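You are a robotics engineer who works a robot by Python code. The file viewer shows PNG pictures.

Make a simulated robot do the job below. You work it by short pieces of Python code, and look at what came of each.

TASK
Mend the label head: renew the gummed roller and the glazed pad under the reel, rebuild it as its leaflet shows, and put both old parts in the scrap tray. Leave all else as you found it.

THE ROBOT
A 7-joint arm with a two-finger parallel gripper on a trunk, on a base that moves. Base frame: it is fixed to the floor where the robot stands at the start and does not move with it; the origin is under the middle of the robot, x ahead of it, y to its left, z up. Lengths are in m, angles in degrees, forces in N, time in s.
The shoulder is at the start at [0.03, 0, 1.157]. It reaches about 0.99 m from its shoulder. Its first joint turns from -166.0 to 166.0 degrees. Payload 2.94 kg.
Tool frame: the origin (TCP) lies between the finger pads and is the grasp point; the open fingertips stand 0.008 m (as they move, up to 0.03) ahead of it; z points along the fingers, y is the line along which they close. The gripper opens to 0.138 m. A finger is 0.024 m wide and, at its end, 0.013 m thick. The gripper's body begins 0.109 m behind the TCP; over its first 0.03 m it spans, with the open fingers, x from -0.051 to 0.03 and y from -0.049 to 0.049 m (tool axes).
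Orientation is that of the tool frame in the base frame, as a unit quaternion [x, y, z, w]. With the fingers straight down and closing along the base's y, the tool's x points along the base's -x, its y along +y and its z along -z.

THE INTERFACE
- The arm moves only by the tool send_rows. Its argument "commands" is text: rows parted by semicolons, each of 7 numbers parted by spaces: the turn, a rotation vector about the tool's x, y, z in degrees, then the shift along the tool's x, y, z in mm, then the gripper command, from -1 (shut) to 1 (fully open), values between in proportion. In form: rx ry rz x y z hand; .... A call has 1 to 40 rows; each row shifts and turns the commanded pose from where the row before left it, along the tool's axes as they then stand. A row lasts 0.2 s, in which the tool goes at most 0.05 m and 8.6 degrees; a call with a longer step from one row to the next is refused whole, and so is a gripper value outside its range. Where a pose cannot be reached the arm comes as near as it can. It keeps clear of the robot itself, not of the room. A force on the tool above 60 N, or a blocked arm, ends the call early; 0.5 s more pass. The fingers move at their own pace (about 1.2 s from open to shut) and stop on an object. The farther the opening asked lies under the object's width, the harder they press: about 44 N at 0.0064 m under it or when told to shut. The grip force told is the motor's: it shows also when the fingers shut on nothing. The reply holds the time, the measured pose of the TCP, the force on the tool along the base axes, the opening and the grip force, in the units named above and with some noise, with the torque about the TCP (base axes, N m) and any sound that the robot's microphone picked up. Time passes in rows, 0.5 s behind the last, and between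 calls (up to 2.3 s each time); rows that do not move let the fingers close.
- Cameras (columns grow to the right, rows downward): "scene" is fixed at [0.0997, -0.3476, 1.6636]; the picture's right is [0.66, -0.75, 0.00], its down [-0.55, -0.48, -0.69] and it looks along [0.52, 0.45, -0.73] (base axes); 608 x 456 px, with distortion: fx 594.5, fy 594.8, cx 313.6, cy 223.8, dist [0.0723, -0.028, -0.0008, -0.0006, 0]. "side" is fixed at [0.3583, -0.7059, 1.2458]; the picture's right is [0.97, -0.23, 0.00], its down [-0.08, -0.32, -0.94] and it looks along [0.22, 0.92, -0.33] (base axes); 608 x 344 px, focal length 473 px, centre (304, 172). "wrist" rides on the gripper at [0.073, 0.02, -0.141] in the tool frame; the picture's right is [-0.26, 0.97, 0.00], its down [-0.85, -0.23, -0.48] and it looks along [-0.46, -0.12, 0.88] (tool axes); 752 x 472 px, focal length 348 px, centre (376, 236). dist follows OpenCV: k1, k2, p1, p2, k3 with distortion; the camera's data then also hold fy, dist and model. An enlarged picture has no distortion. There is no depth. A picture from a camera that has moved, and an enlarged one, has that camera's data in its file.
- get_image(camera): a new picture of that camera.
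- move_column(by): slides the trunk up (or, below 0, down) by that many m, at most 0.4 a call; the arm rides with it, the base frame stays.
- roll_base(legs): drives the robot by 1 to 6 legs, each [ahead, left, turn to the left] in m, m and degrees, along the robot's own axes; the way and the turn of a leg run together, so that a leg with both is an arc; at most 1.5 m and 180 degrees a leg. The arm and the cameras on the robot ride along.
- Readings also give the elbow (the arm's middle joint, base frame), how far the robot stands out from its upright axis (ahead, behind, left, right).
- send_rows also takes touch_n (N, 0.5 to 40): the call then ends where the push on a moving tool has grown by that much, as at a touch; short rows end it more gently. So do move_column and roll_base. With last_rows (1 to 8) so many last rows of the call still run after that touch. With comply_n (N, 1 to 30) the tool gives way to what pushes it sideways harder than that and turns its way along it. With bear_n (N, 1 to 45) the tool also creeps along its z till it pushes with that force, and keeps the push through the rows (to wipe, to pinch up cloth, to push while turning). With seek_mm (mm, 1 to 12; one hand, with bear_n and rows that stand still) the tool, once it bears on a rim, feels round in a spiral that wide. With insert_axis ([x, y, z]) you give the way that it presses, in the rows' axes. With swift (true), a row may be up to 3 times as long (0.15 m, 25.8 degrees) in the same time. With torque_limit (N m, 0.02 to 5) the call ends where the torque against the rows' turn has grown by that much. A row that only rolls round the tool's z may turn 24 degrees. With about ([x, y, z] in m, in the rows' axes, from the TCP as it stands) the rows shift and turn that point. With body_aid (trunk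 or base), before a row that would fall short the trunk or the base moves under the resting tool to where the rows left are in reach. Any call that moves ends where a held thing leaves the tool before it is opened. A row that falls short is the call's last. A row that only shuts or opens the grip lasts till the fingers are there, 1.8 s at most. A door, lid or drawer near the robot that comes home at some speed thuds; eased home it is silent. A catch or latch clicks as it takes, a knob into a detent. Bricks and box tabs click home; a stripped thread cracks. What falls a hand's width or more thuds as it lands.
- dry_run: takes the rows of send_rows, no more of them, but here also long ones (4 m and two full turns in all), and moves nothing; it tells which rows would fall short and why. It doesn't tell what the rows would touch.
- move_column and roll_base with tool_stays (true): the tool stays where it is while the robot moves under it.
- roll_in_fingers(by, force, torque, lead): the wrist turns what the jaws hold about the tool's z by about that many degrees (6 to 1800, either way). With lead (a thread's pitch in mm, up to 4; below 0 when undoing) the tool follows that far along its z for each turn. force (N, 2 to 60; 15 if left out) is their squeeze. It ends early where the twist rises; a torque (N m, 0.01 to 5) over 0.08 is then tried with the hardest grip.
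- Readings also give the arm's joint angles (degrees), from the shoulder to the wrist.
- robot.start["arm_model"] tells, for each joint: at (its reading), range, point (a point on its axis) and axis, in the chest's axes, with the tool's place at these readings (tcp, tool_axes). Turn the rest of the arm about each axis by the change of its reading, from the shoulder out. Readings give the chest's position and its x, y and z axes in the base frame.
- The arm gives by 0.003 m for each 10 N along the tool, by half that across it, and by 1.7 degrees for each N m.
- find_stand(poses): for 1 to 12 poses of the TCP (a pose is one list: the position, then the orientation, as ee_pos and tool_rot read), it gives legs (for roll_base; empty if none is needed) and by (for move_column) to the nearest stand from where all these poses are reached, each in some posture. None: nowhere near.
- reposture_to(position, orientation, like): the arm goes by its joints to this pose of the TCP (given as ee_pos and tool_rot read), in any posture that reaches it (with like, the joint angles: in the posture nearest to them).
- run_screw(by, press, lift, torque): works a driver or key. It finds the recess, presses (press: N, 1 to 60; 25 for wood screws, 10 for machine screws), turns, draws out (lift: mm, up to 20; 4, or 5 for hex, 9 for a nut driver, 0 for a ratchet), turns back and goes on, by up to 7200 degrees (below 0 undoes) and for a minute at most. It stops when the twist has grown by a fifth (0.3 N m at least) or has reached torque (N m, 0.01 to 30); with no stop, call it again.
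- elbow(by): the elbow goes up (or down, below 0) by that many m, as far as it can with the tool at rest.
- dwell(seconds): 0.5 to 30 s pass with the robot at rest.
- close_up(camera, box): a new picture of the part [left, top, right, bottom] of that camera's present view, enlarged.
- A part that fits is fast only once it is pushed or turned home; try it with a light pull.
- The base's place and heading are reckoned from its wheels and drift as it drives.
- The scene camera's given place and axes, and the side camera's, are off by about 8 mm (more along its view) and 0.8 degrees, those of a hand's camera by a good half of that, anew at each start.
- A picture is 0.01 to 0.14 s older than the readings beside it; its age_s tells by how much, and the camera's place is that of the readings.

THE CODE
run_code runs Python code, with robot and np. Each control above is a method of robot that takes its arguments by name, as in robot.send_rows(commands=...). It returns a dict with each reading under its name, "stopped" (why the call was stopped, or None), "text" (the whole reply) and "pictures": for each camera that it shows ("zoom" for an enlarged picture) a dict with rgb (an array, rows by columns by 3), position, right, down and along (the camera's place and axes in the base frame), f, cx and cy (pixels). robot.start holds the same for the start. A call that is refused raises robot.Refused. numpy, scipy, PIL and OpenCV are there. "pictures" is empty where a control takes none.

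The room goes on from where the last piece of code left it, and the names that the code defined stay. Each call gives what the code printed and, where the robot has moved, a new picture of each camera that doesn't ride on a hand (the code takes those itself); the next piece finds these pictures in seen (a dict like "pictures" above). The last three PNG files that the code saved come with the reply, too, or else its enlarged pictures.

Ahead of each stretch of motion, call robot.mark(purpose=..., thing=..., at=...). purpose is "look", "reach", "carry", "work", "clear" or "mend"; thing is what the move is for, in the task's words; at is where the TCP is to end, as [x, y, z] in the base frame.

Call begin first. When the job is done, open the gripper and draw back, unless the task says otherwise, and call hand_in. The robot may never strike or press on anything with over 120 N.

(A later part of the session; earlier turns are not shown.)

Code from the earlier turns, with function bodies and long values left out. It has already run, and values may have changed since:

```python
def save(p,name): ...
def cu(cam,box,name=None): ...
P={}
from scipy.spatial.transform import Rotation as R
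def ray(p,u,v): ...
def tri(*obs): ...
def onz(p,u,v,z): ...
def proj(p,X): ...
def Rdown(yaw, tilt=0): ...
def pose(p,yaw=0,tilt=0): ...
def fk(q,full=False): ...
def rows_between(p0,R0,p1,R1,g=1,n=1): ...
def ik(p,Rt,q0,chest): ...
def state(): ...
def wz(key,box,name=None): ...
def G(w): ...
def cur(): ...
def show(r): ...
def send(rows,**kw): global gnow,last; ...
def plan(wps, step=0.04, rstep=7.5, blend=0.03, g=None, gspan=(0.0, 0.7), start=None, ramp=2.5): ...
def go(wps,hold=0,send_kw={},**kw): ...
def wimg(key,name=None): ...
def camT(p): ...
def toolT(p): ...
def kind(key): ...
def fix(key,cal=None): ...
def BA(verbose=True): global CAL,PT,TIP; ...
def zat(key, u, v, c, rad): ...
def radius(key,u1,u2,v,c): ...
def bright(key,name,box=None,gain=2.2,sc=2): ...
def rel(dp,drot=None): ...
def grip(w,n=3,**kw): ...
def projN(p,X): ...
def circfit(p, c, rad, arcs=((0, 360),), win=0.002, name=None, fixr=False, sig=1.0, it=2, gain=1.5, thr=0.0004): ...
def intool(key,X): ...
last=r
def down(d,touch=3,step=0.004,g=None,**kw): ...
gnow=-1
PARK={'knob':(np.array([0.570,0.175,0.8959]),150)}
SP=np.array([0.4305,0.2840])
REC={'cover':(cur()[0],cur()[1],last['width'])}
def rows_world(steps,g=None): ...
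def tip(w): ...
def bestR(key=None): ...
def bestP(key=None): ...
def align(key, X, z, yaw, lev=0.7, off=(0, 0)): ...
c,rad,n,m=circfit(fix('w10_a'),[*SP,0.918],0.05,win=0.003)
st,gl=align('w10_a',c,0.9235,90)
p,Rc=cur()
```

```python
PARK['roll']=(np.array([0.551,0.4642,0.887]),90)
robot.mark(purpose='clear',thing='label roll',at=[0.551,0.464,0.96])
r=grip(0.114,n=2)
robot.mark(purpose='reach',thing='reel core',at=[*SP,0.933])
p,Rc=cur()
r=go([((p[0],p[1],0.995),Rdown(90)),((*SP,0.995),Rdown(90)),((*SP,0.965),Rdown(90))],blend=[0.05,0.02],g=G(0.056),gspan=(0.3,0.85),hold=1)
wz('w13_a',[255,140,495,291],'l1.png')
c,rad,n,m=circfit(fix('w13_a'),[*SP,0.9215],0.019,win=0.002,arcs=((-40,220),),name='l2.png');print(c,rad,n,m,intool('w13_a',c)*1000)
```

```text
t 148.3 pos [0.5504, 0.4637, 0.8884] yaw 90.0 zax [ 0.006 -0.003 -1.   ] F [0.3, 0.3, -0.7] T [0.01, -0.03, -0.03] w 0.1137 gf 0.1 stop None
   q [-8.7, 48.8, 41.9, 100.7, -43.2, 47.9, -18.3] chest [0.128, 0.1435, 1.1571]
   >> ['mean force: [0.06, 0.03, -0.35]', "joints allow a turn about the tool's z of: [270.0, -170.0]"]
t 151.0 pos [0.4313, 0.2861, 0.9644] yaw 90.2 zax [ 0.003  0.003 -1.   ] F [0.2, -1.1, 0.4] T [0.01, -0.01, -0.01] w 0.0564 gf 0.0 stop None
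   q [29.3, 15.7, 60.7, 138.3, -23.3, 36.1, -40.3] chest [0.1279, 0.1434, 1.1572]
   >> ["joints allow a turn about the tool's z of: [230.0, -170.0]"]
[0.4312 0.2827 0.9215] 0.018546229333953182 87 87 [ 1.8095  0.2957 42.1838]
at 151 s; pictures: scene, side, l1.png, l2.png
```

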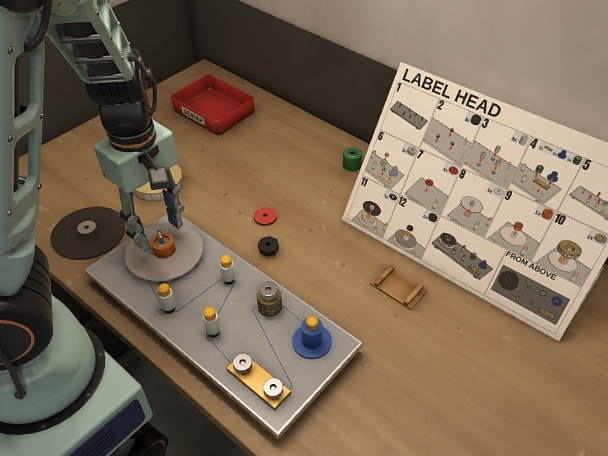

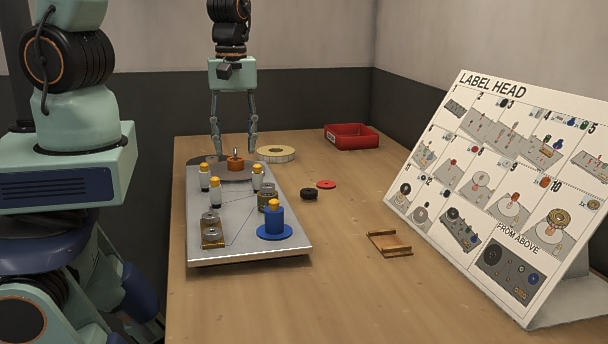

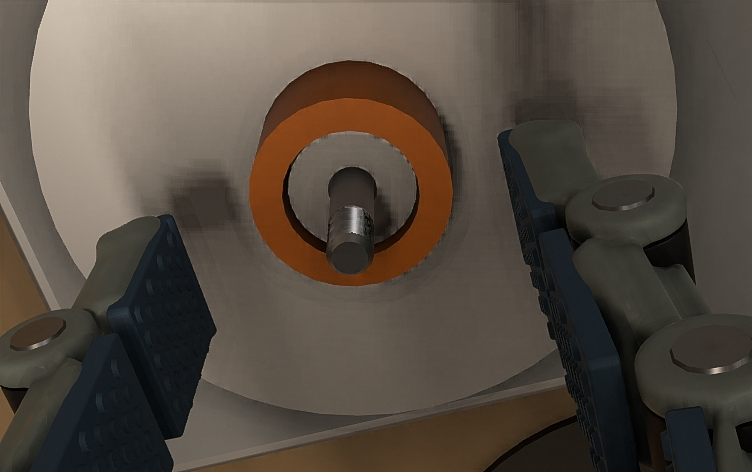

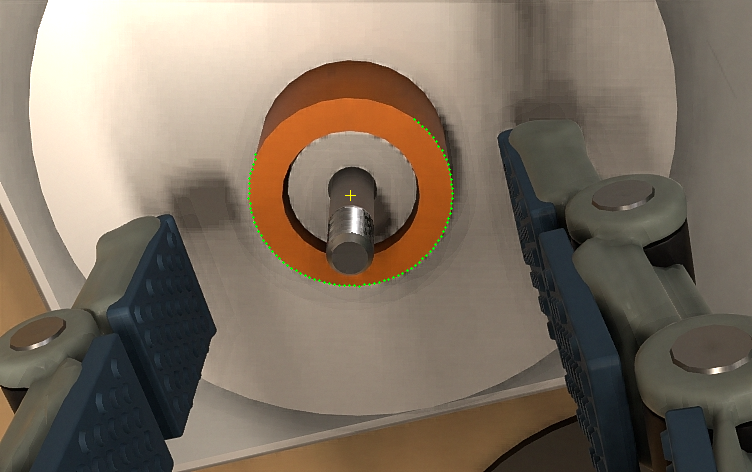

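```python
c,rad,n,m=circfit(fix('w13_a'),[*SP,0.921],0.0186,win=0.002,arcs=((-40,220),))
st,gl=align('w13_a',c,0.933,90);print(st[0],gl[0],st[1].as_matrix()[:,2])
r=go([gl],start=st,step=0.016,g=G(0.048))
r=grip(0.032,n=3)
REC['core']=(cur()[0],cur()[1],last['width'])
wz('w14_a',[255,160,495,311],'l1.png')
robot.mark(purpose='carry',thing='reel core',at=[0.585,0.30,0.8945])
F=np.array(last['wrist_force'])
r=send(rows_world([[np.clip(F[0],-4,4)*0.00015,0,0.002]]+[[0,0,0.0045]]*6),touch_n=12)
P['sd_g15']=cu('side',[185,125,285,182],'l2.png')
```

```text
[0.4313 0.2853 0.964 ] [0.4312 0.2838 0.933 ] [ 0.0014  0.0017 -1.    ]
t 152.3 pos [0.4298, 0.2831, 0.9319] yaw 89.8 zax [-0.003  0.003 -1.   ] F [0.1, -0.2, 0.3] T [0.04, 0.01, 0.01] w 0.0485 gf 0.1 stop None
   q [21.3, 20.7, 52.5, 139.6, -32.1, 31.6, -32.2] chest [0.1278, 0.1435, 1.1572]
   >> ["joints allow a turn about the tool's z of: [300.0, -170.0]"]
t 153.5 pos [0.4301, 0.2831, 0.9318] yaw 89.8 zax [-0.003  0.003 -1.   ] F [-0.4, 0.2, -0.7] T [0.02, -0.01, 0.01] w 0.0373 gf 29.1 stop None
   q [21.3, 20.7, 52.5, 139.6, -32.1, 31.6, -32.1] chest [0.128, 0.1435, 1.1572]
   >> ['mean force: [-0.08, 0.3, -0.01]', "joints allow a turn about the tool's z of: [300.0, -170.0]"]
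t 155.3 pos [0.4308, 0.2847, 0.9617] yaw 89.8 zax [-0.003  0.003 -1.   ] F [-0.7, -0.4, 0.5] T [0.03, -0.01, 0.01] w 0.0373 gf 29.3 stop None
   q [29.7, 16.5, 61.1, 138.5, -24.7, 36.0, -38.8] chest [0.1279, 0.1434, 1.157]
   >> ["joints allow a turn about the tool's z of: [230.0, -170.0]"]
at 155 s; pictures: scene, side, l1.png, l2.png
```

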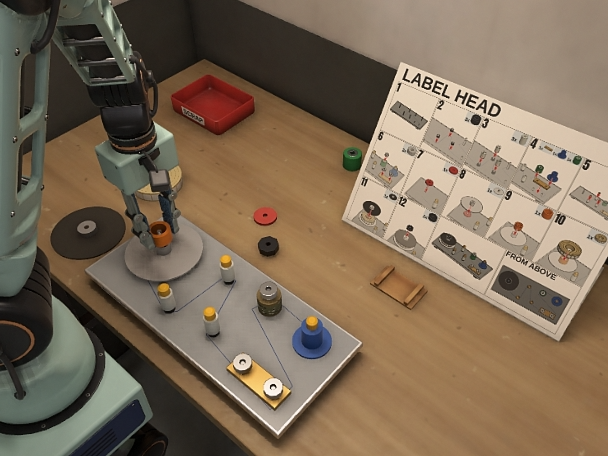

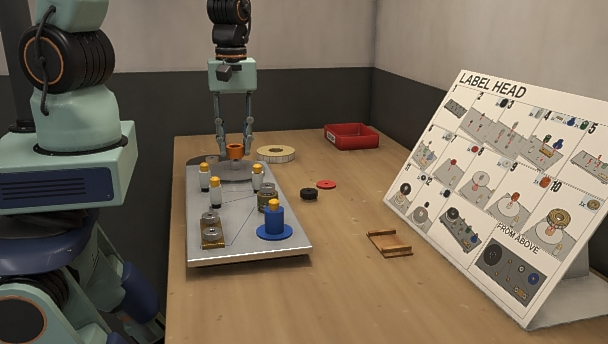

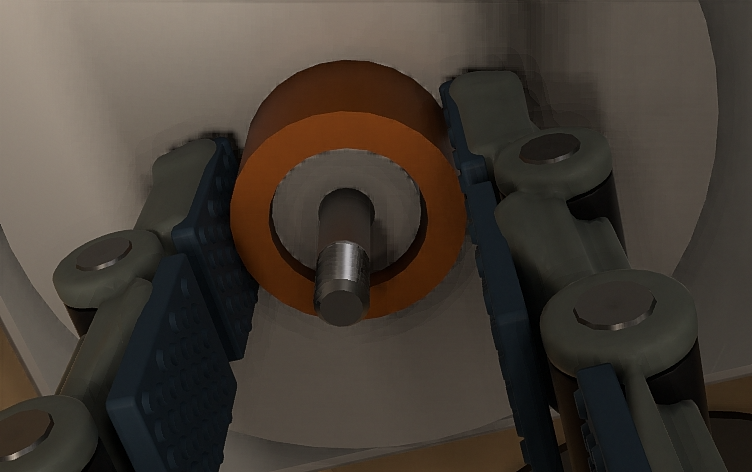

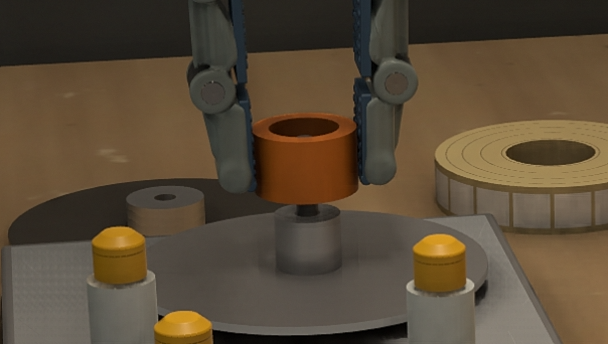

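```python
p,Rc=cur()
r=go([((p[0],p[1],1.008),Rc),((0.585,0.30,1.008),Rdown(90)),((0.585,0.30,0.901),None)],blend=[0.015,0.05])
r=down(0.014)
PARK['core']=(cur()[0],90)
assert r['stopped'] and abs(cur()[0][2]-0.8935)<0.003
robot.mark(purpose='clear',thing='reel core',at=[0.585,0.30,0.96])
r=grip(0.052,n=2)
robot.mark(purpose='reach',thing='reel flange',at=[*SP,0.9315])
p,Rc=cur()
r=go([((p[0],p[1],1.0),Rdown(90)),((*SP,1.0),Rdown(90)),((*SP,0.962),Rdown(90))],blend=[0.05,0.018],g=G(0.044),gspan=(0.3,0.85),hold=1)
wz('w15_a',[235,120,515,296],'l1.png');P['sd_g16']=cu('side',[185,125,285,182],'l2.png')
c,rad,n,m=circfit(fix('w15_a'),[*SP,0.917],0.012,win=0.002);print(c,rad,n,m,intool('w15_a',c)*1000)
c2,rad,n,m=circfit(fix('w15_a'),[*SP,0.898],0.065,win=0.003);print(c2,rad,n,m,intool('w15_a',c2)*1000)
```

```text
t 157.6 pos [0.5853, 0.2981, 0.9019] yaw 89.8 zax [ 0.  0. -1.] F [-0.1, 0.2, 0.6] T [-0.01, 0.02, -0.01] w 0.0373 gf 29.2 stop None
   q [15.1, 42.0, 44.0, 111.8, -42.3, 43.7, -35.7] chest [0.1281, 0.1436, 1.1571]
   >> ["joints allow a turn about the tool's z of: [290.0, -150.0]"]
t 158.9 pos [0.5853, 0.2995, 0.8932] yaw 89.9 zax [-0.001  0.001 -1.   ] F [-0.1, -0.5, 1.4] T [0.01, 0.04, -0.01] w 0.0373 gf 28.9 stop stopped in row 4: the force on the tool changed by as much as was asked; the commanded pose now lies on the row's line, as far along as the tool got
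   q [14.3, 42.8, 43.1, 111.9, -43.1, 42.7, -35.1] chest [0.1279, 0.1435, 1.1571]
   >> ["joints allow a turn about the tool's z of: [290.0, -150.0]", "stopped in row 4: the force on the tool changed by as much as was asked; the commanded pose now lies on the row's line, as far along as the tool got"]
t 159.8 pos [0.5838, 0.2979, 0.8926] yaw 89.9 zax [-0.001  0.001 -1.   ] F [0.3, -0.6, 0.2] T [0.04, 0.03, 0.02] w 0.0514 gf 0.0 stop None
   q [14.4, 42.6, 43.1, 112.1, -43.1, 42.6, -35.1] chest [0.1279, 0.1435, 1.1571]
   >> ['mean force: [0.09, 0.61, 0.09]', "joints allow a turn about the tool's z of: [290.0, -150.0]"]
t 162.2 pos [0.431, 0.2859, 0.9623] yaw 90.2 zax [ 0.003 -0.006 -1.   ] F [-1.0, -0.3, 0.0] T [-0.03, 0.03, -0.01] w 0.0445 gf 0.1 stop None
   q [28.7, 16.3, 60.7, 138.5, -25.4, 36.1, -38.1] chest [0.128, 0.1434, 1.1576]
   >> ["joints allow a turn about the tool's z of: [230.0, -170.0]"]
[0.4303 0.2854 0.917 ] 0.011936046357435212 101 115 [ 0.7871  0.4035 44.6171]
[0.4302 0.2849 0.898 ] 0.06462233350354529 67 80 [ 1.1735  0.5567 63.6195]
at 162 s; pictures: scene, side, l1.png, l2.png
```

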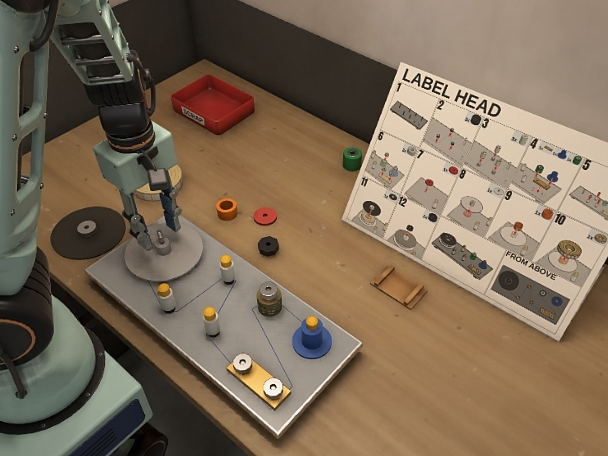

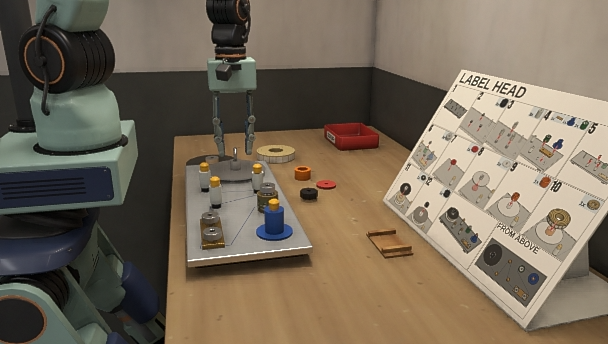

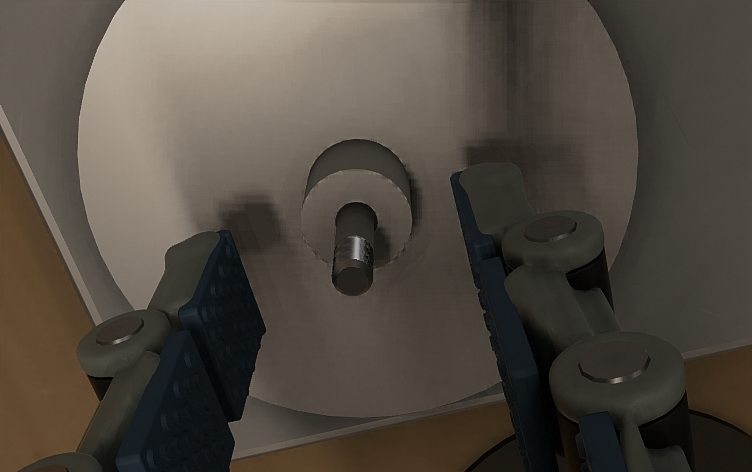

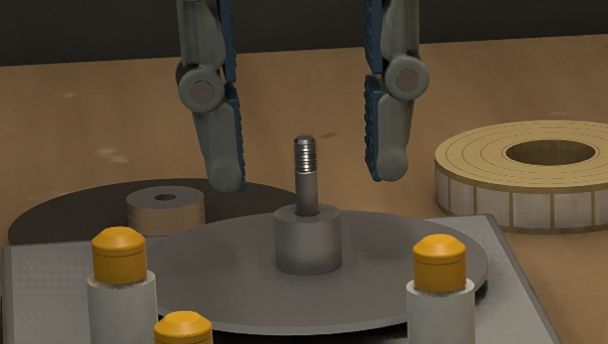

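```python
st,gl=align('w15_a',c,0.9315,90);print(st[0],gl[0],st[1].as_matrix()[:,2])
r=go([gl],start=st,step=0.016,g=G(0.035))
r=grip(0.016,n=3)
REC['flange']=(cur()[0],cur()[1],last['width'])
wz('w16_a',[255,160,495,311],'l1.png')
robot.mark(purpose='carry',thing='reel flange',at=[0.665,0.385,0.896])
F=np.array(last['wrist_force'])
r=send(rows_world([[np.clip(F[0],-4,4)*0.00015,0,0.002]]+[[0,0,0.0048]]*13),touch_n=12)
P['sd_g17']=cu('side',[185,125,285,182],'l2.png')
```

```text
[0.4307 0.2862 0.962 ] [0.4305 0.2851 0.9315] [ 0.0043 -0.0066 -1.    ]
t 163.7 pos [0.4301, 0.2852, 0.9307] yaw 90.3 zax [-0.004 -0.001 -1.   ] F [1.1, -0.3, 0.2] T [0.0, -0.01, -0.01] w 0.0346 gf 0.1 stop None
   q [21.2, 21.7, 52.7, 139.4, -33.7, 31.7, -31.1] chest [0.1279, 0.1435, 1.1576]
   >> ["joints allow a turn about the tool's z of: [300.0, -170.0]"]
t 164.8 pos [0.4305, 0.2838, 0.9314] yaw 89.7 zax [-0.001  0.001 -1.   ] F [-0.8, 0.3, 0.5] T [0.02, -0.01, -0.03] w 0.024 gf 42.6 stop None
   q [21.3, 21.5, 52.8, 139.4, -33.4, 31.8, -30.8] chest [0.128, 0.1435, 1.1576]
   >> ['mean force: [-0.19, -0.21, -0.14]', "joints allow a turn about the tool's z of: [300.0, -170.0]"]
t 168.1 pos [0.4318, 0.2838, 0.9954] yaw 89.7 zax [ 0.  0. -1.] F [0.1, -0.1, -2.5] T [0.0, -0.01, 0.02] w 0.024 gf 42.5 stop None
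   q [40.3, 10.3, 70.7, 136.5, -14.7, 41.1, -48.1] chest [0.128, 0.1435, 1.1569]
   >> ["joints allow a turn about the tool's z of: [230.0, -170.0]"]
at 168 s; pictures: scene, side, l1.png, l2.png
```

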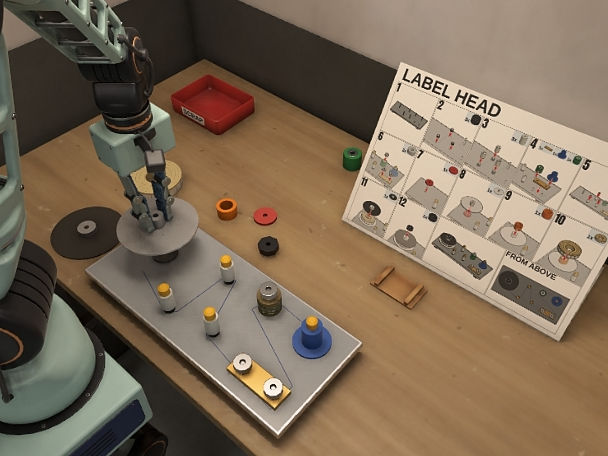

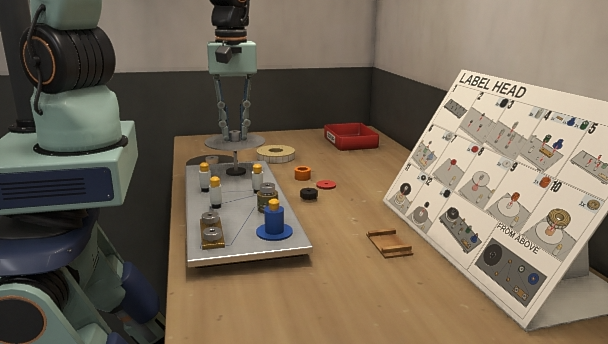

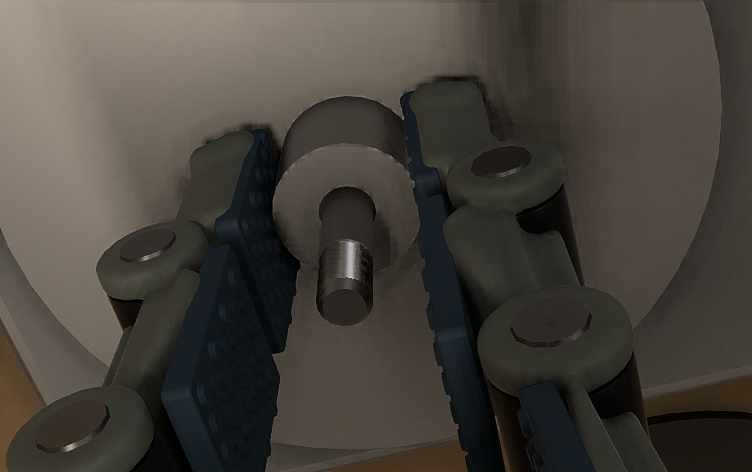

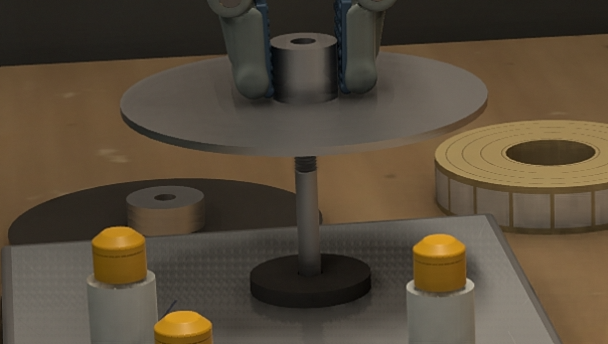

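```python
p,Rc=cur()
r=go([((0.665,0.385,1.0),Rdown(90)),((0.665,0.385,0.904),None)],blend=0.045)
r=down(0.014)
PARK['flange']=(cur()[0],90)
P['sc_old']=cu('scene',[110,205,215,290],'l1.png')
P['sd_old']=cu('side',[185,135,285,192],'l2.png')
print(circfit(fix('sc_old'),[*SP,0.895],0.022,win=0.002,arcs=((-30,130),)))
for n,v in [('top',228),('bot',243)]: print(n,zat('sd_old',310,v,[*SP,0.9],0.022))
```

```text
t 170.8 pos [0.6628, 0.3874, 0.9026] yaw 90.3 zax [ 0.003 -0.003 -1.   ] F [0.8, 1.0, -1.2] T [0.01, 0.01, -0.03] w 0.024 gf 42.8 stop None
   q [2.2, 53.6, 42.9, 87.4, -41.7, 55.8, -36.9] chest [0.1264, 0.1445, 1.1565]
   >> ["joints allow a turn about the tool's z of: [270.0, -150.0]"]
t 172.1 pos [0.6623, 0.3868, 0.8952] yaw 90.2 zax [ 0.001 -0.004 -1.   ] F [0.5, -0.5, -0.1] T [0.01, 0.13, -0.05] w 0.024 gf 42.7 stop stopped in row 4: the force on the tool changed by as much as was asked; the commanded pose now lies on the row's line, as far along as the tool got
   q [1.8, 54.3, 42.3, 87.3, -42.0, 55.2, -36.6] chest [0.1264, 0.1445, 1.1564]
   >> ["joints allow a turn about the tool's z of: [270.0, -150.0]", "stopped in row 4: the force on the tool changed by as much as was asked; the commanded pose now lies on the row's line, as far along as the tool got"]
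(array([0.4307, 0.284 , 0.895 ]), np.float64(0.02194596547962592), 51, 53)
top 0.8968468888125144
bot 0.8911363279339866
at 172 s; pictures: scene, side, l1.png, l2.png
```

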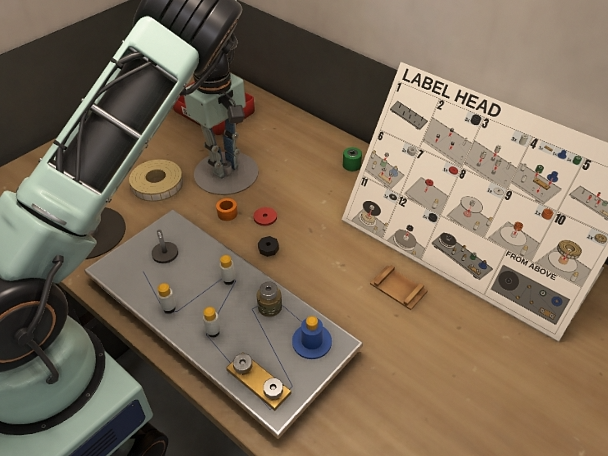

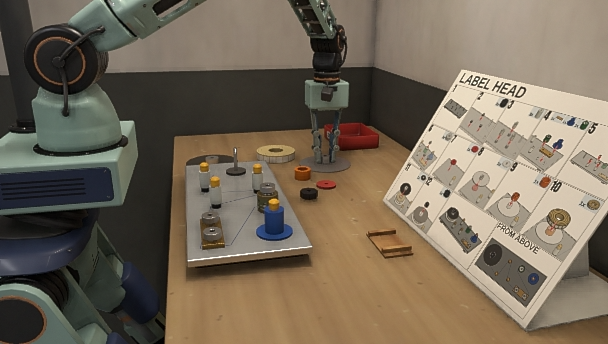

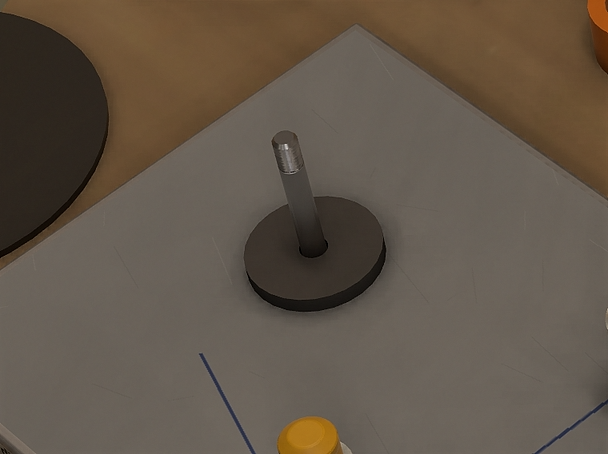

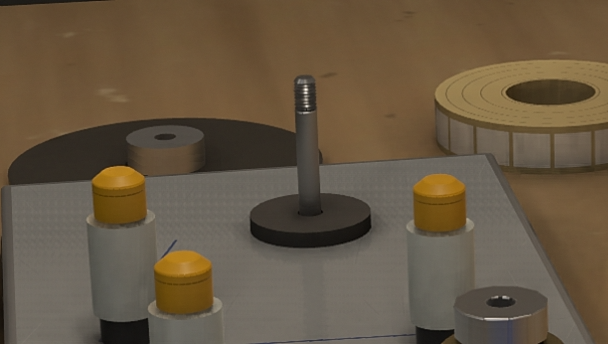

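```python
robot.mark(purpose='clear',thing='reel flange',at=[0.662,0.387,0.96])
r=grip(0.042,n=2)
robot.mark(purpose='reach',thing='glazed pad',at=[*SP,0.92])
p,Rc=cur()
r=go([((p[0],p[1],1.0),Rdown(90)),((*SP,1.0),Rdown(90)),((*SP,0.945),Rdown(90))],blend=[0.06,0.02],g=G(0.058),gspan=(0.3,0.85),hold=1)
wz('w17_a',[255,140,495,291],'l1.png');P['sd_g18']=cu('side',[185,135,285,192],'l2.png')
c,rad,n,m=circfit(fix('w17_a'),[*SP,0.895],0.022,win=0.0015,arcs=((-30,210),));print(c,rad,n,m,intool('w17_a',c)*1000)
```

```text
t 173.1 pos [0.6649, 0.3864, 0.8946] yaw 90.2 zax [ 0.001 -0.004 -1.   ] F [-0.5, -0.2, -0.1] T [0.0, 0.0, 0.0] w 0.042 gf 0.1 stop None
   q [1.9, 54.4, 42.3, 87.3, -42.0, 55.2, -36.8] chest [0.1264, 0.1445, 1.1565]
   >> ['mean force: [-0.02, 0.14, -0.15]', "joints allow a turn about the tool's z of: [270.0, -150.0]"]
t 176.2 pos [0.4292, 0.2841, 0.9444] yaw 90.2 zax [ 0. -0. -1.] F [-0.1, 0.2, 0.5] T [-0.02, 0.03, -0.04] w 0.0579 gf 0.0 stop None
   q [25.8, 18.8, 57.3, 139.3, -29.1, 33.7, -35.1] chest [0.1264, 0.1445, 1.156]
   >> ["joints allow a turn about the tool's z of: [240.0, -170.0]"]
[0.4315 0.2828 0.895 ] 0.022043141410146225 71 80 [-0.3772 -1.2044 50.7268]
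at 176 s; pictures: scene, side, l1.png, l2.png
```

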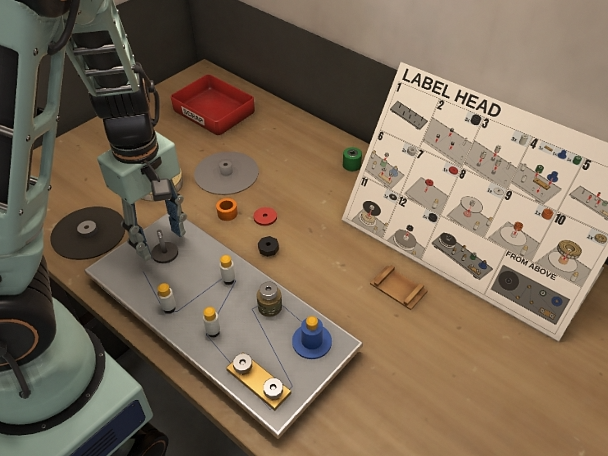

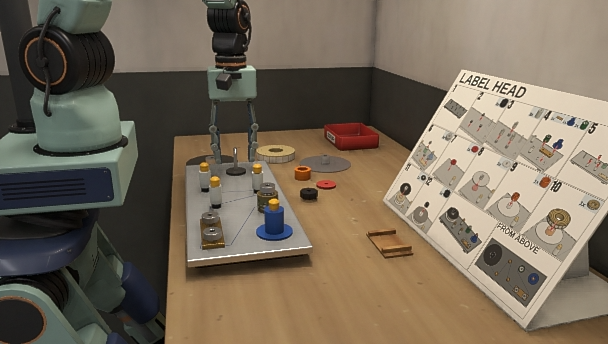

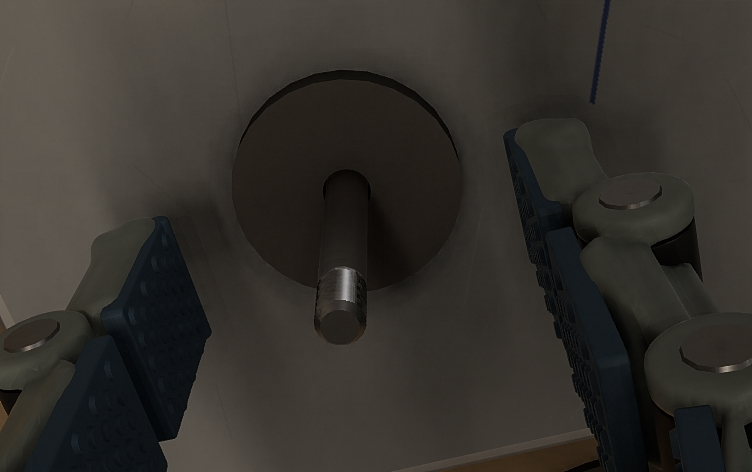

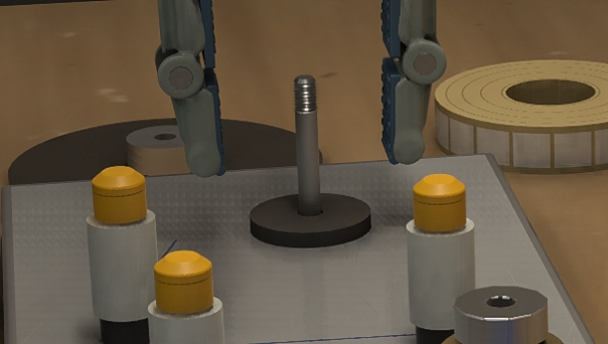

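```python
st,gl=align('w17_a',c,0.924,90);print(st[0],gl[0],st[1].as_matrix()[:,2])
r=go([gl],start=st,step=0.014,g=G(0.052))
rows=rows_world([[0,0,-0.002]]*5)+rows_world([[0,0,0.0012]])
r=send(rows,touch_n=2.5,last_rows=1)
P['sd_g19']=cu('side',[185,135,285,192],'l2.png')
```

```text
[0.4297 0.2833 0.9451] [0.431  0.2837 0.924 ] [ 0.0003  0.0002 -1.    ]
t 177.3 pos [0.4303, 0.2834, 0.9245] yaw 90.0 zax [-0.001 -0.001 -1.   ] F [0.2, 0.1, -0.8] T [-0.01, 0.01, 0.01] w 0.0519 gf 0.1 stop None
   q [20.6, 22.1, 51.7, 139.7, -34.8, 31.0, -30.2] chest [0.1263, 0.1444, 1.156]
   >> ["joints allow a turn about the tool's z of: [300.0, -170.0]"]
t 179.2 pos [0.431, 0.2827, 0.9204] yaw 90.0 zax [ 0.  0. -1.] F [0.3, 0.1, 0.7] T [0.02, 0.0, -0.04] w 0.0519 gf 0.0 stop None
   q [19.6, 22.6, 50.6, 139.8, -35.9, 30.4, -29.2] chest [0.1262, 0.1444, 1.156]
   >> ["joints allow a turn about the tool's z of: [300.0, -170.0]", 'a touch in row 5; it went on from row 6']
at 179 s; pictures: scene, side, l2.png
```

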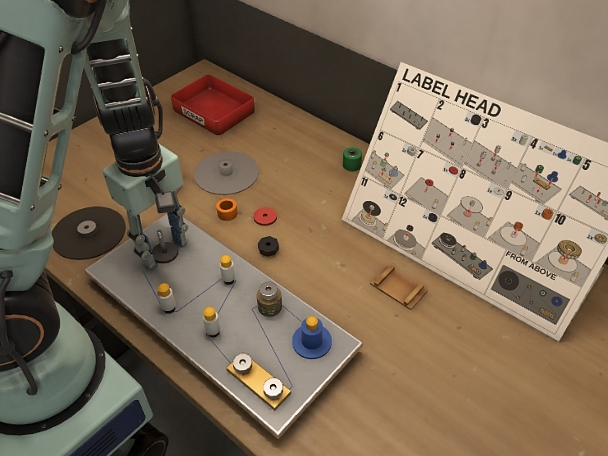

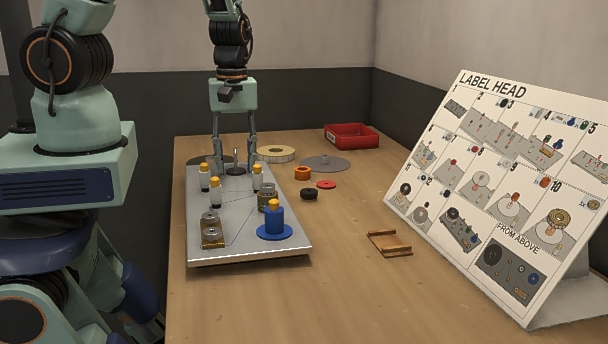

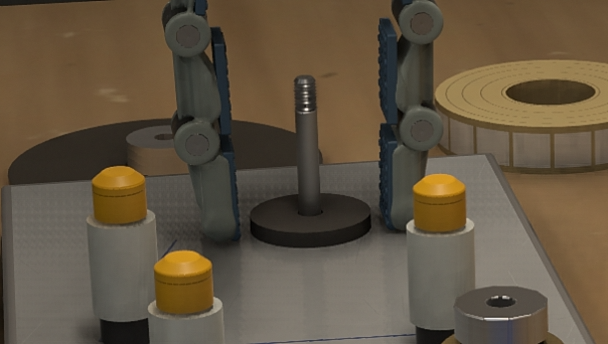

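```python
r=grip(0.039,n=3)
REC['pad']=(cur()[0],cur()[1],last['width'])
wz('w18_a',[255,160,495,311],'l1.png')
robot.mark(purpose='carry',thing='glazed pad',at=[0.765,0.51,0.90])
F=np.array(last['wrist_force'])
r=send(rows_world([[np.clip(F[0],-4,4)*0.00015,0,0.002]]+[[0,0,0.0048]]*14),touch_n=10)
P['sd_g20']=cu('side',[185,115,285,172],'l2.png');wz('w19_a',[255,160,495,311],'l3.png')
sc=fix('sc_tray')
for z in (0.895,0.899):
  print([onz(sc,*uv,z).round(4) for uv in [(63,207),(267,87),(517,209),(313,345)]])
print(tri((sc,63,207),(fix('w2_t'),645,149)),tri((sc,313,345),(fix('w2_t'),143,240)),tri((sc,267,87),(fix('w2_t'),600,384)))
print('floor',tri((sc,274,163),(fix('w2_t'),505,290)))
```

```text
t 180.3 pos [0.4295, 0.2846, 0.9204] yaw 90.0 zax [ 0.  0. -1.] F [-0.6, -0.6, 0.0] T [0.01, -0.01, 0.02] w 0.0439 gf 25.1 stop None
   q [19.4, 22.5, 50.6, 139.9, -35.9, 30.3, -29.0] chest [0.1264, 0.1445, 1.156]
   >> ['mean force: [0.13, -0.25, 0.05]', "joints allow a turn about the tool's z of: [300.0, -170.0]"]
t 183.8 pos [0.4305, 0.2835, 0.9896] yaw 90.0 zax [ 0.  0. -1.] F [-0.5, -0.7, -0.9] T [0.0, 0.0, 0.02] w 0.0439 gf 25.6 stop None
   q [37.7, 10.2, 68.0, 137.2, -14.9, 39.9, -48.4] chest [0.1263, 0.1445, 1.156]
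   >> ["joints allow a turn about the tool's z of: [230.0, -170.0]"]
[array([0.7305, 0.6304, 0.895 ]), array([0.8428, 0.634 , 0.895 ]), array([0.8497, 0.4922, 0.895 ]), array([0.735 , 0.4871, 0.895 ])]
[array([0.7272, 0.6253, 0.899 ]), array([0.8389, 0.6289, 0.899 ]), array([0.8458, 0.4879, 0.899 ]), array([0.7317, 0.4827, 0.899 ])]
(array([0.7304, 0.6304, 0.8963]), [0.001, 0.001]) (array([0.7345, 0.4863, 0.896 ]), [0.0002, 0.0002]) (array([0.8417, 0.6332, 0.8978]), [0.0017, 0.0017])
floor (array([0.8338, 0.6253, 0.8666]), [0.0006, 0.0006])
at 184 s; pictures: scene, side, l1.png, l2.png, l3.png
```

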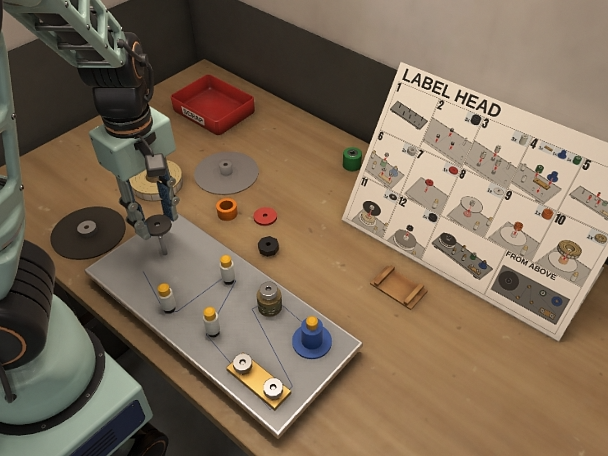

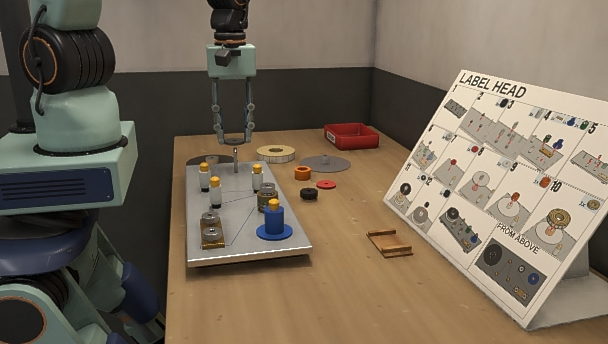

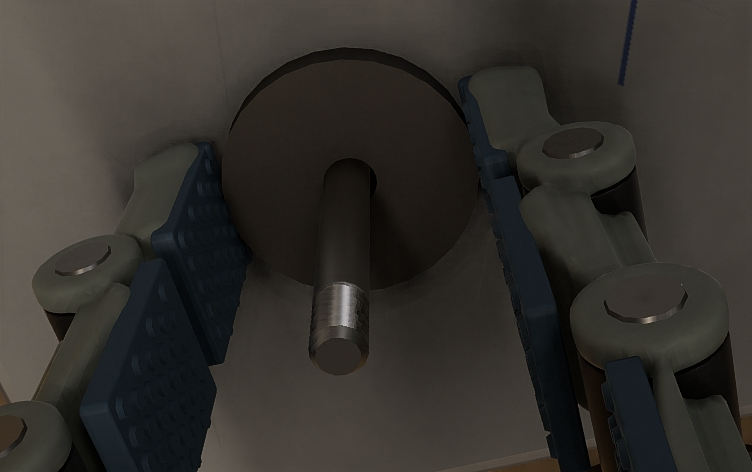

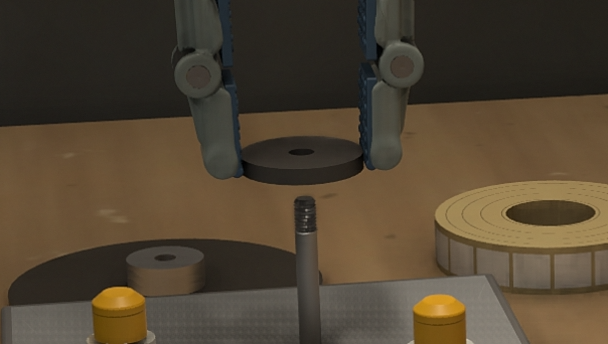

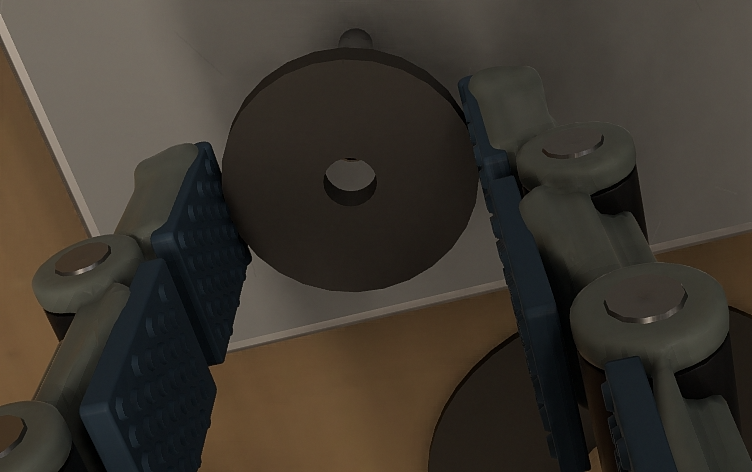

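```python
def lean(yaw,az,t): 
    a=np.radians(az);return R.from_rotvec(np.array([-np.sin(a),np.cos(a),0])*-t,degrees=True)*Rdown(yaw)
def fmt(rows): return '; '.join(' '.join('%.4f'%x for x in row) for row in rows)
Rg=lean(10,10,14);zd=Rg.as_matrix()[:,2];print(zd)
padc=np.array([0.772,0.570,0.862+0.022*np.sin(np.radians(14))])
tcp=padc-zd*0.031;print(tcp,ik(tcp,Rg,np.array(last['joint angles']),np.array(last['chest position'])))
p,Rc=cur()
wps=[((tcp[0],tcp[1],0.995),Rg),(tcp+[0,0,0.010],None)]
rows=plan(wps,blend=0.045);print(len(rows))
dr=robot.dry_run(commands=fmt(rows+[[0,0,0,*(Rg.inv().apply([0,0,-14])),gnow]]))['text'];print(dr)
if 'every row is in reach' in dr:
    r=send(rows)
    wz('w20_a',[150,60,630,361],'l1.png');P['sc_tray2']=cu('scene',[160,60,270,140],'l2.png');P['sd_tray2']=cu('side',[300,100,400,157],'l3.png')
```

```text
[ 0.2382  0.042  -0.9703]
[0.7646 0.5687 0.8974] (array([-28.,  69.,  25.,  45., -35.,  59.,  41.]), 0.0)
16
every row is in reach
t 187.4 pos [0.7645, 0.5696, 0.9076] yaw 9.9 zax [ 0.237  0.046 -0.97 ] F [0.4, -0.1, -0.1] T [0.02, -0.04, 0.0] w 0.0439 gf 25.7 stop None
   q [-28.3, 67.8, 23.0, 45.7, -32.0, 58.5, 40.2] chest [0.1266, 0.1445, 1.1576]
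   >> ["joints allow a turn about the tool's z of: [140.0, -220.0]"]
at 187 s; pictures: scene, side, l1.png, l2.png, l3.png
```

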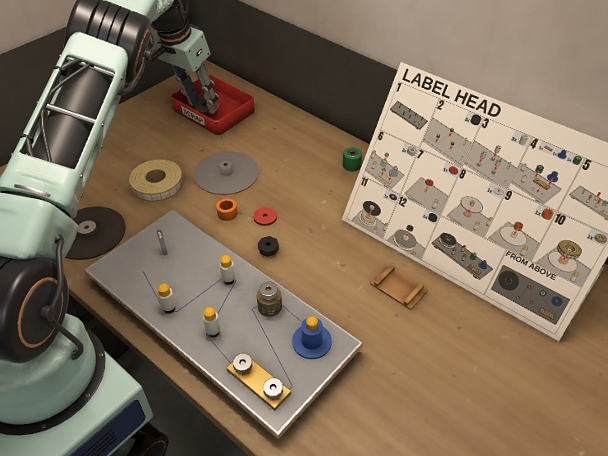

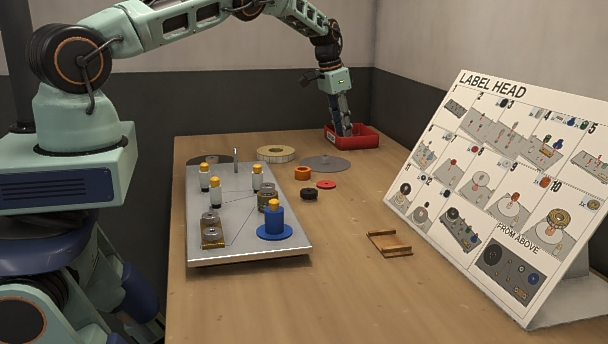

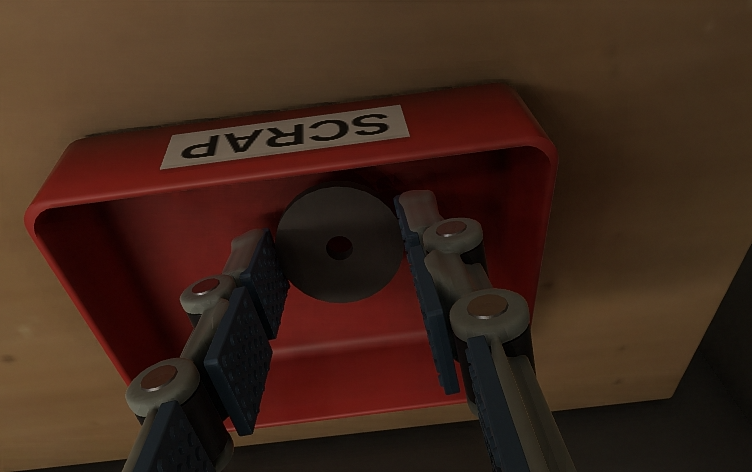

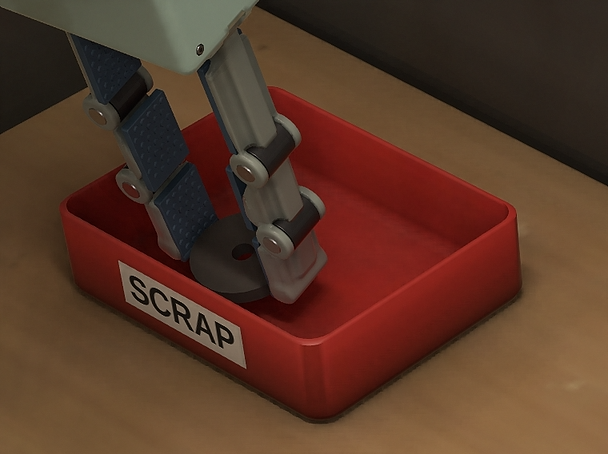

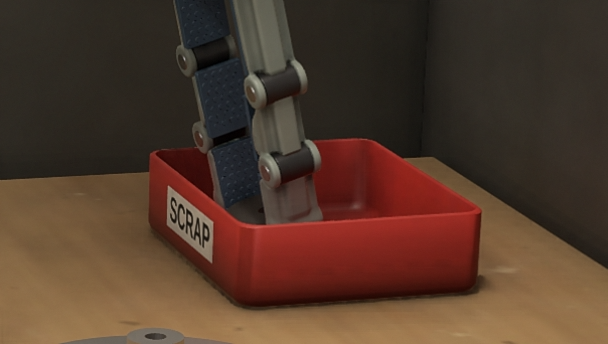

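```python
r=down(0.014,touch=2.5)
robot.mark(purpose='clear',thing='glazed pad',at=[0.76,0.565,0.96])
r=grip(0.054,n=2)
NP=PT['pad'][:2]
robot.mark(purpose='reach',thing='new pad',at=[*NP,0.89])
p,Rc=cur()
r=go([((p[0]-0.003,p[1],0.985),Rc),((*NP,0.985),Rdown(90)),((*NP,0.918),Rdown(90))],blend=[0.03,0.04],g=G(0.058),gspan=(0.3,0.85),hold=1)
wz('w21_a',[255,140,495,291],'l1.png');P['sc_tray3']=cu('scene',[160,60,270,140],'l2.png')
c,rad,n,m=circfit(fix('w21_a'),[*NP,0.8655],0.022,win=0.003,arcs=((-30,210),));print(c,rad,n,m,intool('w21_a',c)*1000)
```

```text
t 188.9 pos [0.7642, 0.5687, 0.8975] yaw 9.9 zax [ 0.237  0.046 -0.97 ] F [-0.6, 0.3, -1.2] T [0.02, 0.01, 0.0] w 0.0439 gf 25.4 stop stopped in row 4: the force on the tool changed by as much as was asked; the commanded pose now lies on the row's line, as far along as the tool got
   q [-28.5, 68.9, 22.8, 45.1, -32.0, 58.0, 40.0] chest [0.1267, 0.1446, 1.1576]
   >> ["joints allow a turn about the tool's z of: [150.0, -220.0]", "stopped in row 4: the force on the tool changed by as much as was asked; the commanded pose now lies on the row's line, as far along as the tool got"]
t 189.6 pos [0.7643, 0.5687, 0.8976] yaw 9.9 zax [ 0.237  0.046 -0.97 ] F [0.1, -0.2, 0.3] T [0.0, 0.0, -0.03] w 0.054 gf 0.1 stop None
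   q [-28.5, 68.9, 22.8, 45.1, -32.0, 58.0, 40.0] chest [0.1267, 0.1446, 1.1576]
   >> ['mean force: [0.03, 0.01, -0.47]', "joints allow a turn about the tool's z of: [150.0, -220.0]"]
t 193.6 pos [0.6247, 0.2366, 0.9201] yaw 89.8 zax [-0.001  0.001 -1.   ] F [0.4, -0.5, -0.2] T [-0.04, 0.01, -0.01] w 0.058 gf 0.0 stop None
   q [22.2, 41.7, 43.4, 106.7, -38.2, 47.4, -48.6] chest [0.1266, 0.1445, 1.1572]
   >> ["joints allow a turn about the tool's z of: [300.0, -140.0]"]
[0.6254 0.238  0.8655] 0.021760503982361196 80 80 [-0.6406  0.3953 53.621 ]
at 194 s; pictures: scene, side, l1.png, l2.png
```

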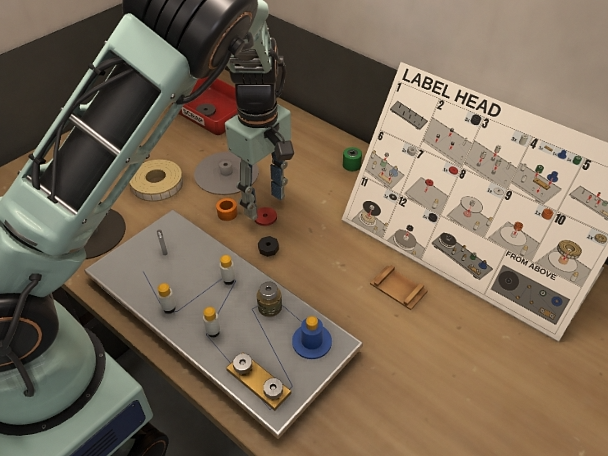

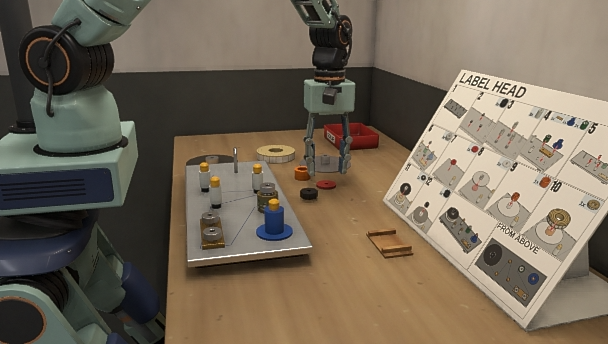

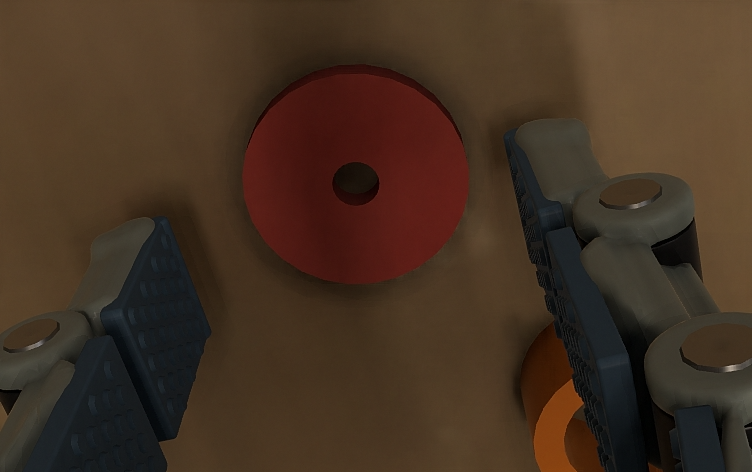

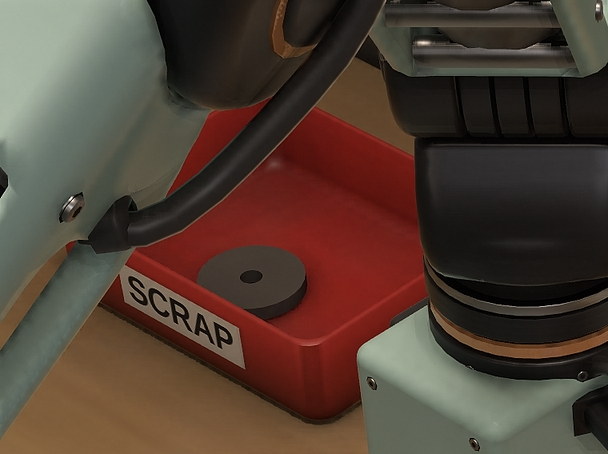

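```python
def fitknown(key,c0,rad,**kw):
    # level circle of known radius: slide along the line of sight until the size fits
    p=fix(key);c,r_,n,m=circfit(p,c0,rad,**kw)
    return p['position']+(c-p['position'])*rad/r_,n,m
ck,n,m=fitknown('w21_a',[*NP,0.8655],0.022,win=0.003,arcs=((-30,210),));print(ck,intool('w21_a',ck)*1000)
cm=(ck+c)/2
st,gl=align('w21_a',cm,0.895,90);print(st[0],gl[0],st[1].as_matrix()[:,2])
r=go([gl],start=st,step=0.014,g=G(0.052))
r=send(rows_world([[0,0,-0.002]]*6)+rows_world([[0,0,0.0012]]),touch_n=2.5,last_rows=1)
r=grip(0.038,n=3)
wz('w22_a',[255,160,495,311],'l1.png')
c,rad,n,m=circfit(fix('w22_a'),[*NP,0.8655],0.022,win=0.003,arcs=((25,155),(205,335)));print(c,rad,n,m,intool('w22_a',c)*1000)
c,rad,n,m=circfit(fix('w18_a'),[*SP,0.895],0.022,win=0.002,arcs=((25,155),));print('old',c,rad,n,m,intool('w18_a',c)*1000)
```

```text
[0.6256 0.2389 0.8634] [-1.4902  0.1351 55.7654]
[0.6253 0.237  0.9196] [0.6249 0.2381 0.895 ] [-0.0017  0.0012 -1.    ]
t 195.2 pos [0.6246, 0.24, 0.8957] yaw 90.3 zax [ 0.001 -0.001 -1.   ] F [-0.4, 0.1, -0.7] T [0.01, -0.01, -0.05] w 0.0517 gf 0.1 stop None
   q [20.1, 43.9, 41.0, 107.0, -40.5, 44.7, -46.9] chest [0.1267, 0.1445, 1.1572]
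   >> ["joints allow a turn about the tool's z of: [300.0, -140.0]"]
t 197.1 pos [0.626, 0.2402, 0.8906] yaw 90.3 zax [ 0.001 -0.001 -1.   ] F [-0.5, -0.1, -0.2] T [0.01, 0.02, -0.02] w 0.0517 gf 0.1 stop None
   q [19.8, 44.4, 40.6, 106.8, -40.8, 44.4, -46.8] chest [0.1266, 0.1446, 1.1572]
   >> ["joints allow a turn about the tool's z of: [300.0, -140.0]", 'a touch in row 5; it went on from row 7']
t 198.5 pos [0.626, 0.2402, 0.8906] yaw 90.3 zax [ 0.001 -0.001 -1.   ] F [0.1, 0.0, -0.5] T [-0.03, 0.0, 0.04] w 0.0441 gf 26.7 stop None
   q [19.8, 44.4, 40.6, 106.8, -40.8, 44.4, -46.8] chest [0.1267, 0.1446, 1.1572]
   >> ['mean force: [0.22, 0.04, 0.03]', "joints allow a turn about the tool's z of: [300.0, -140.0]"]
[0.6266 0.2385 0.8655] 0.021742800605559685 86 88 [ 1.27    0.0239 25.3106]
old [0.4295 0.283  0.895 ] 0.02188989302658798 34 38 [-0.0938 -0.0781 25.9022]
at 199 s; pictures: scene, side, l1.png
```

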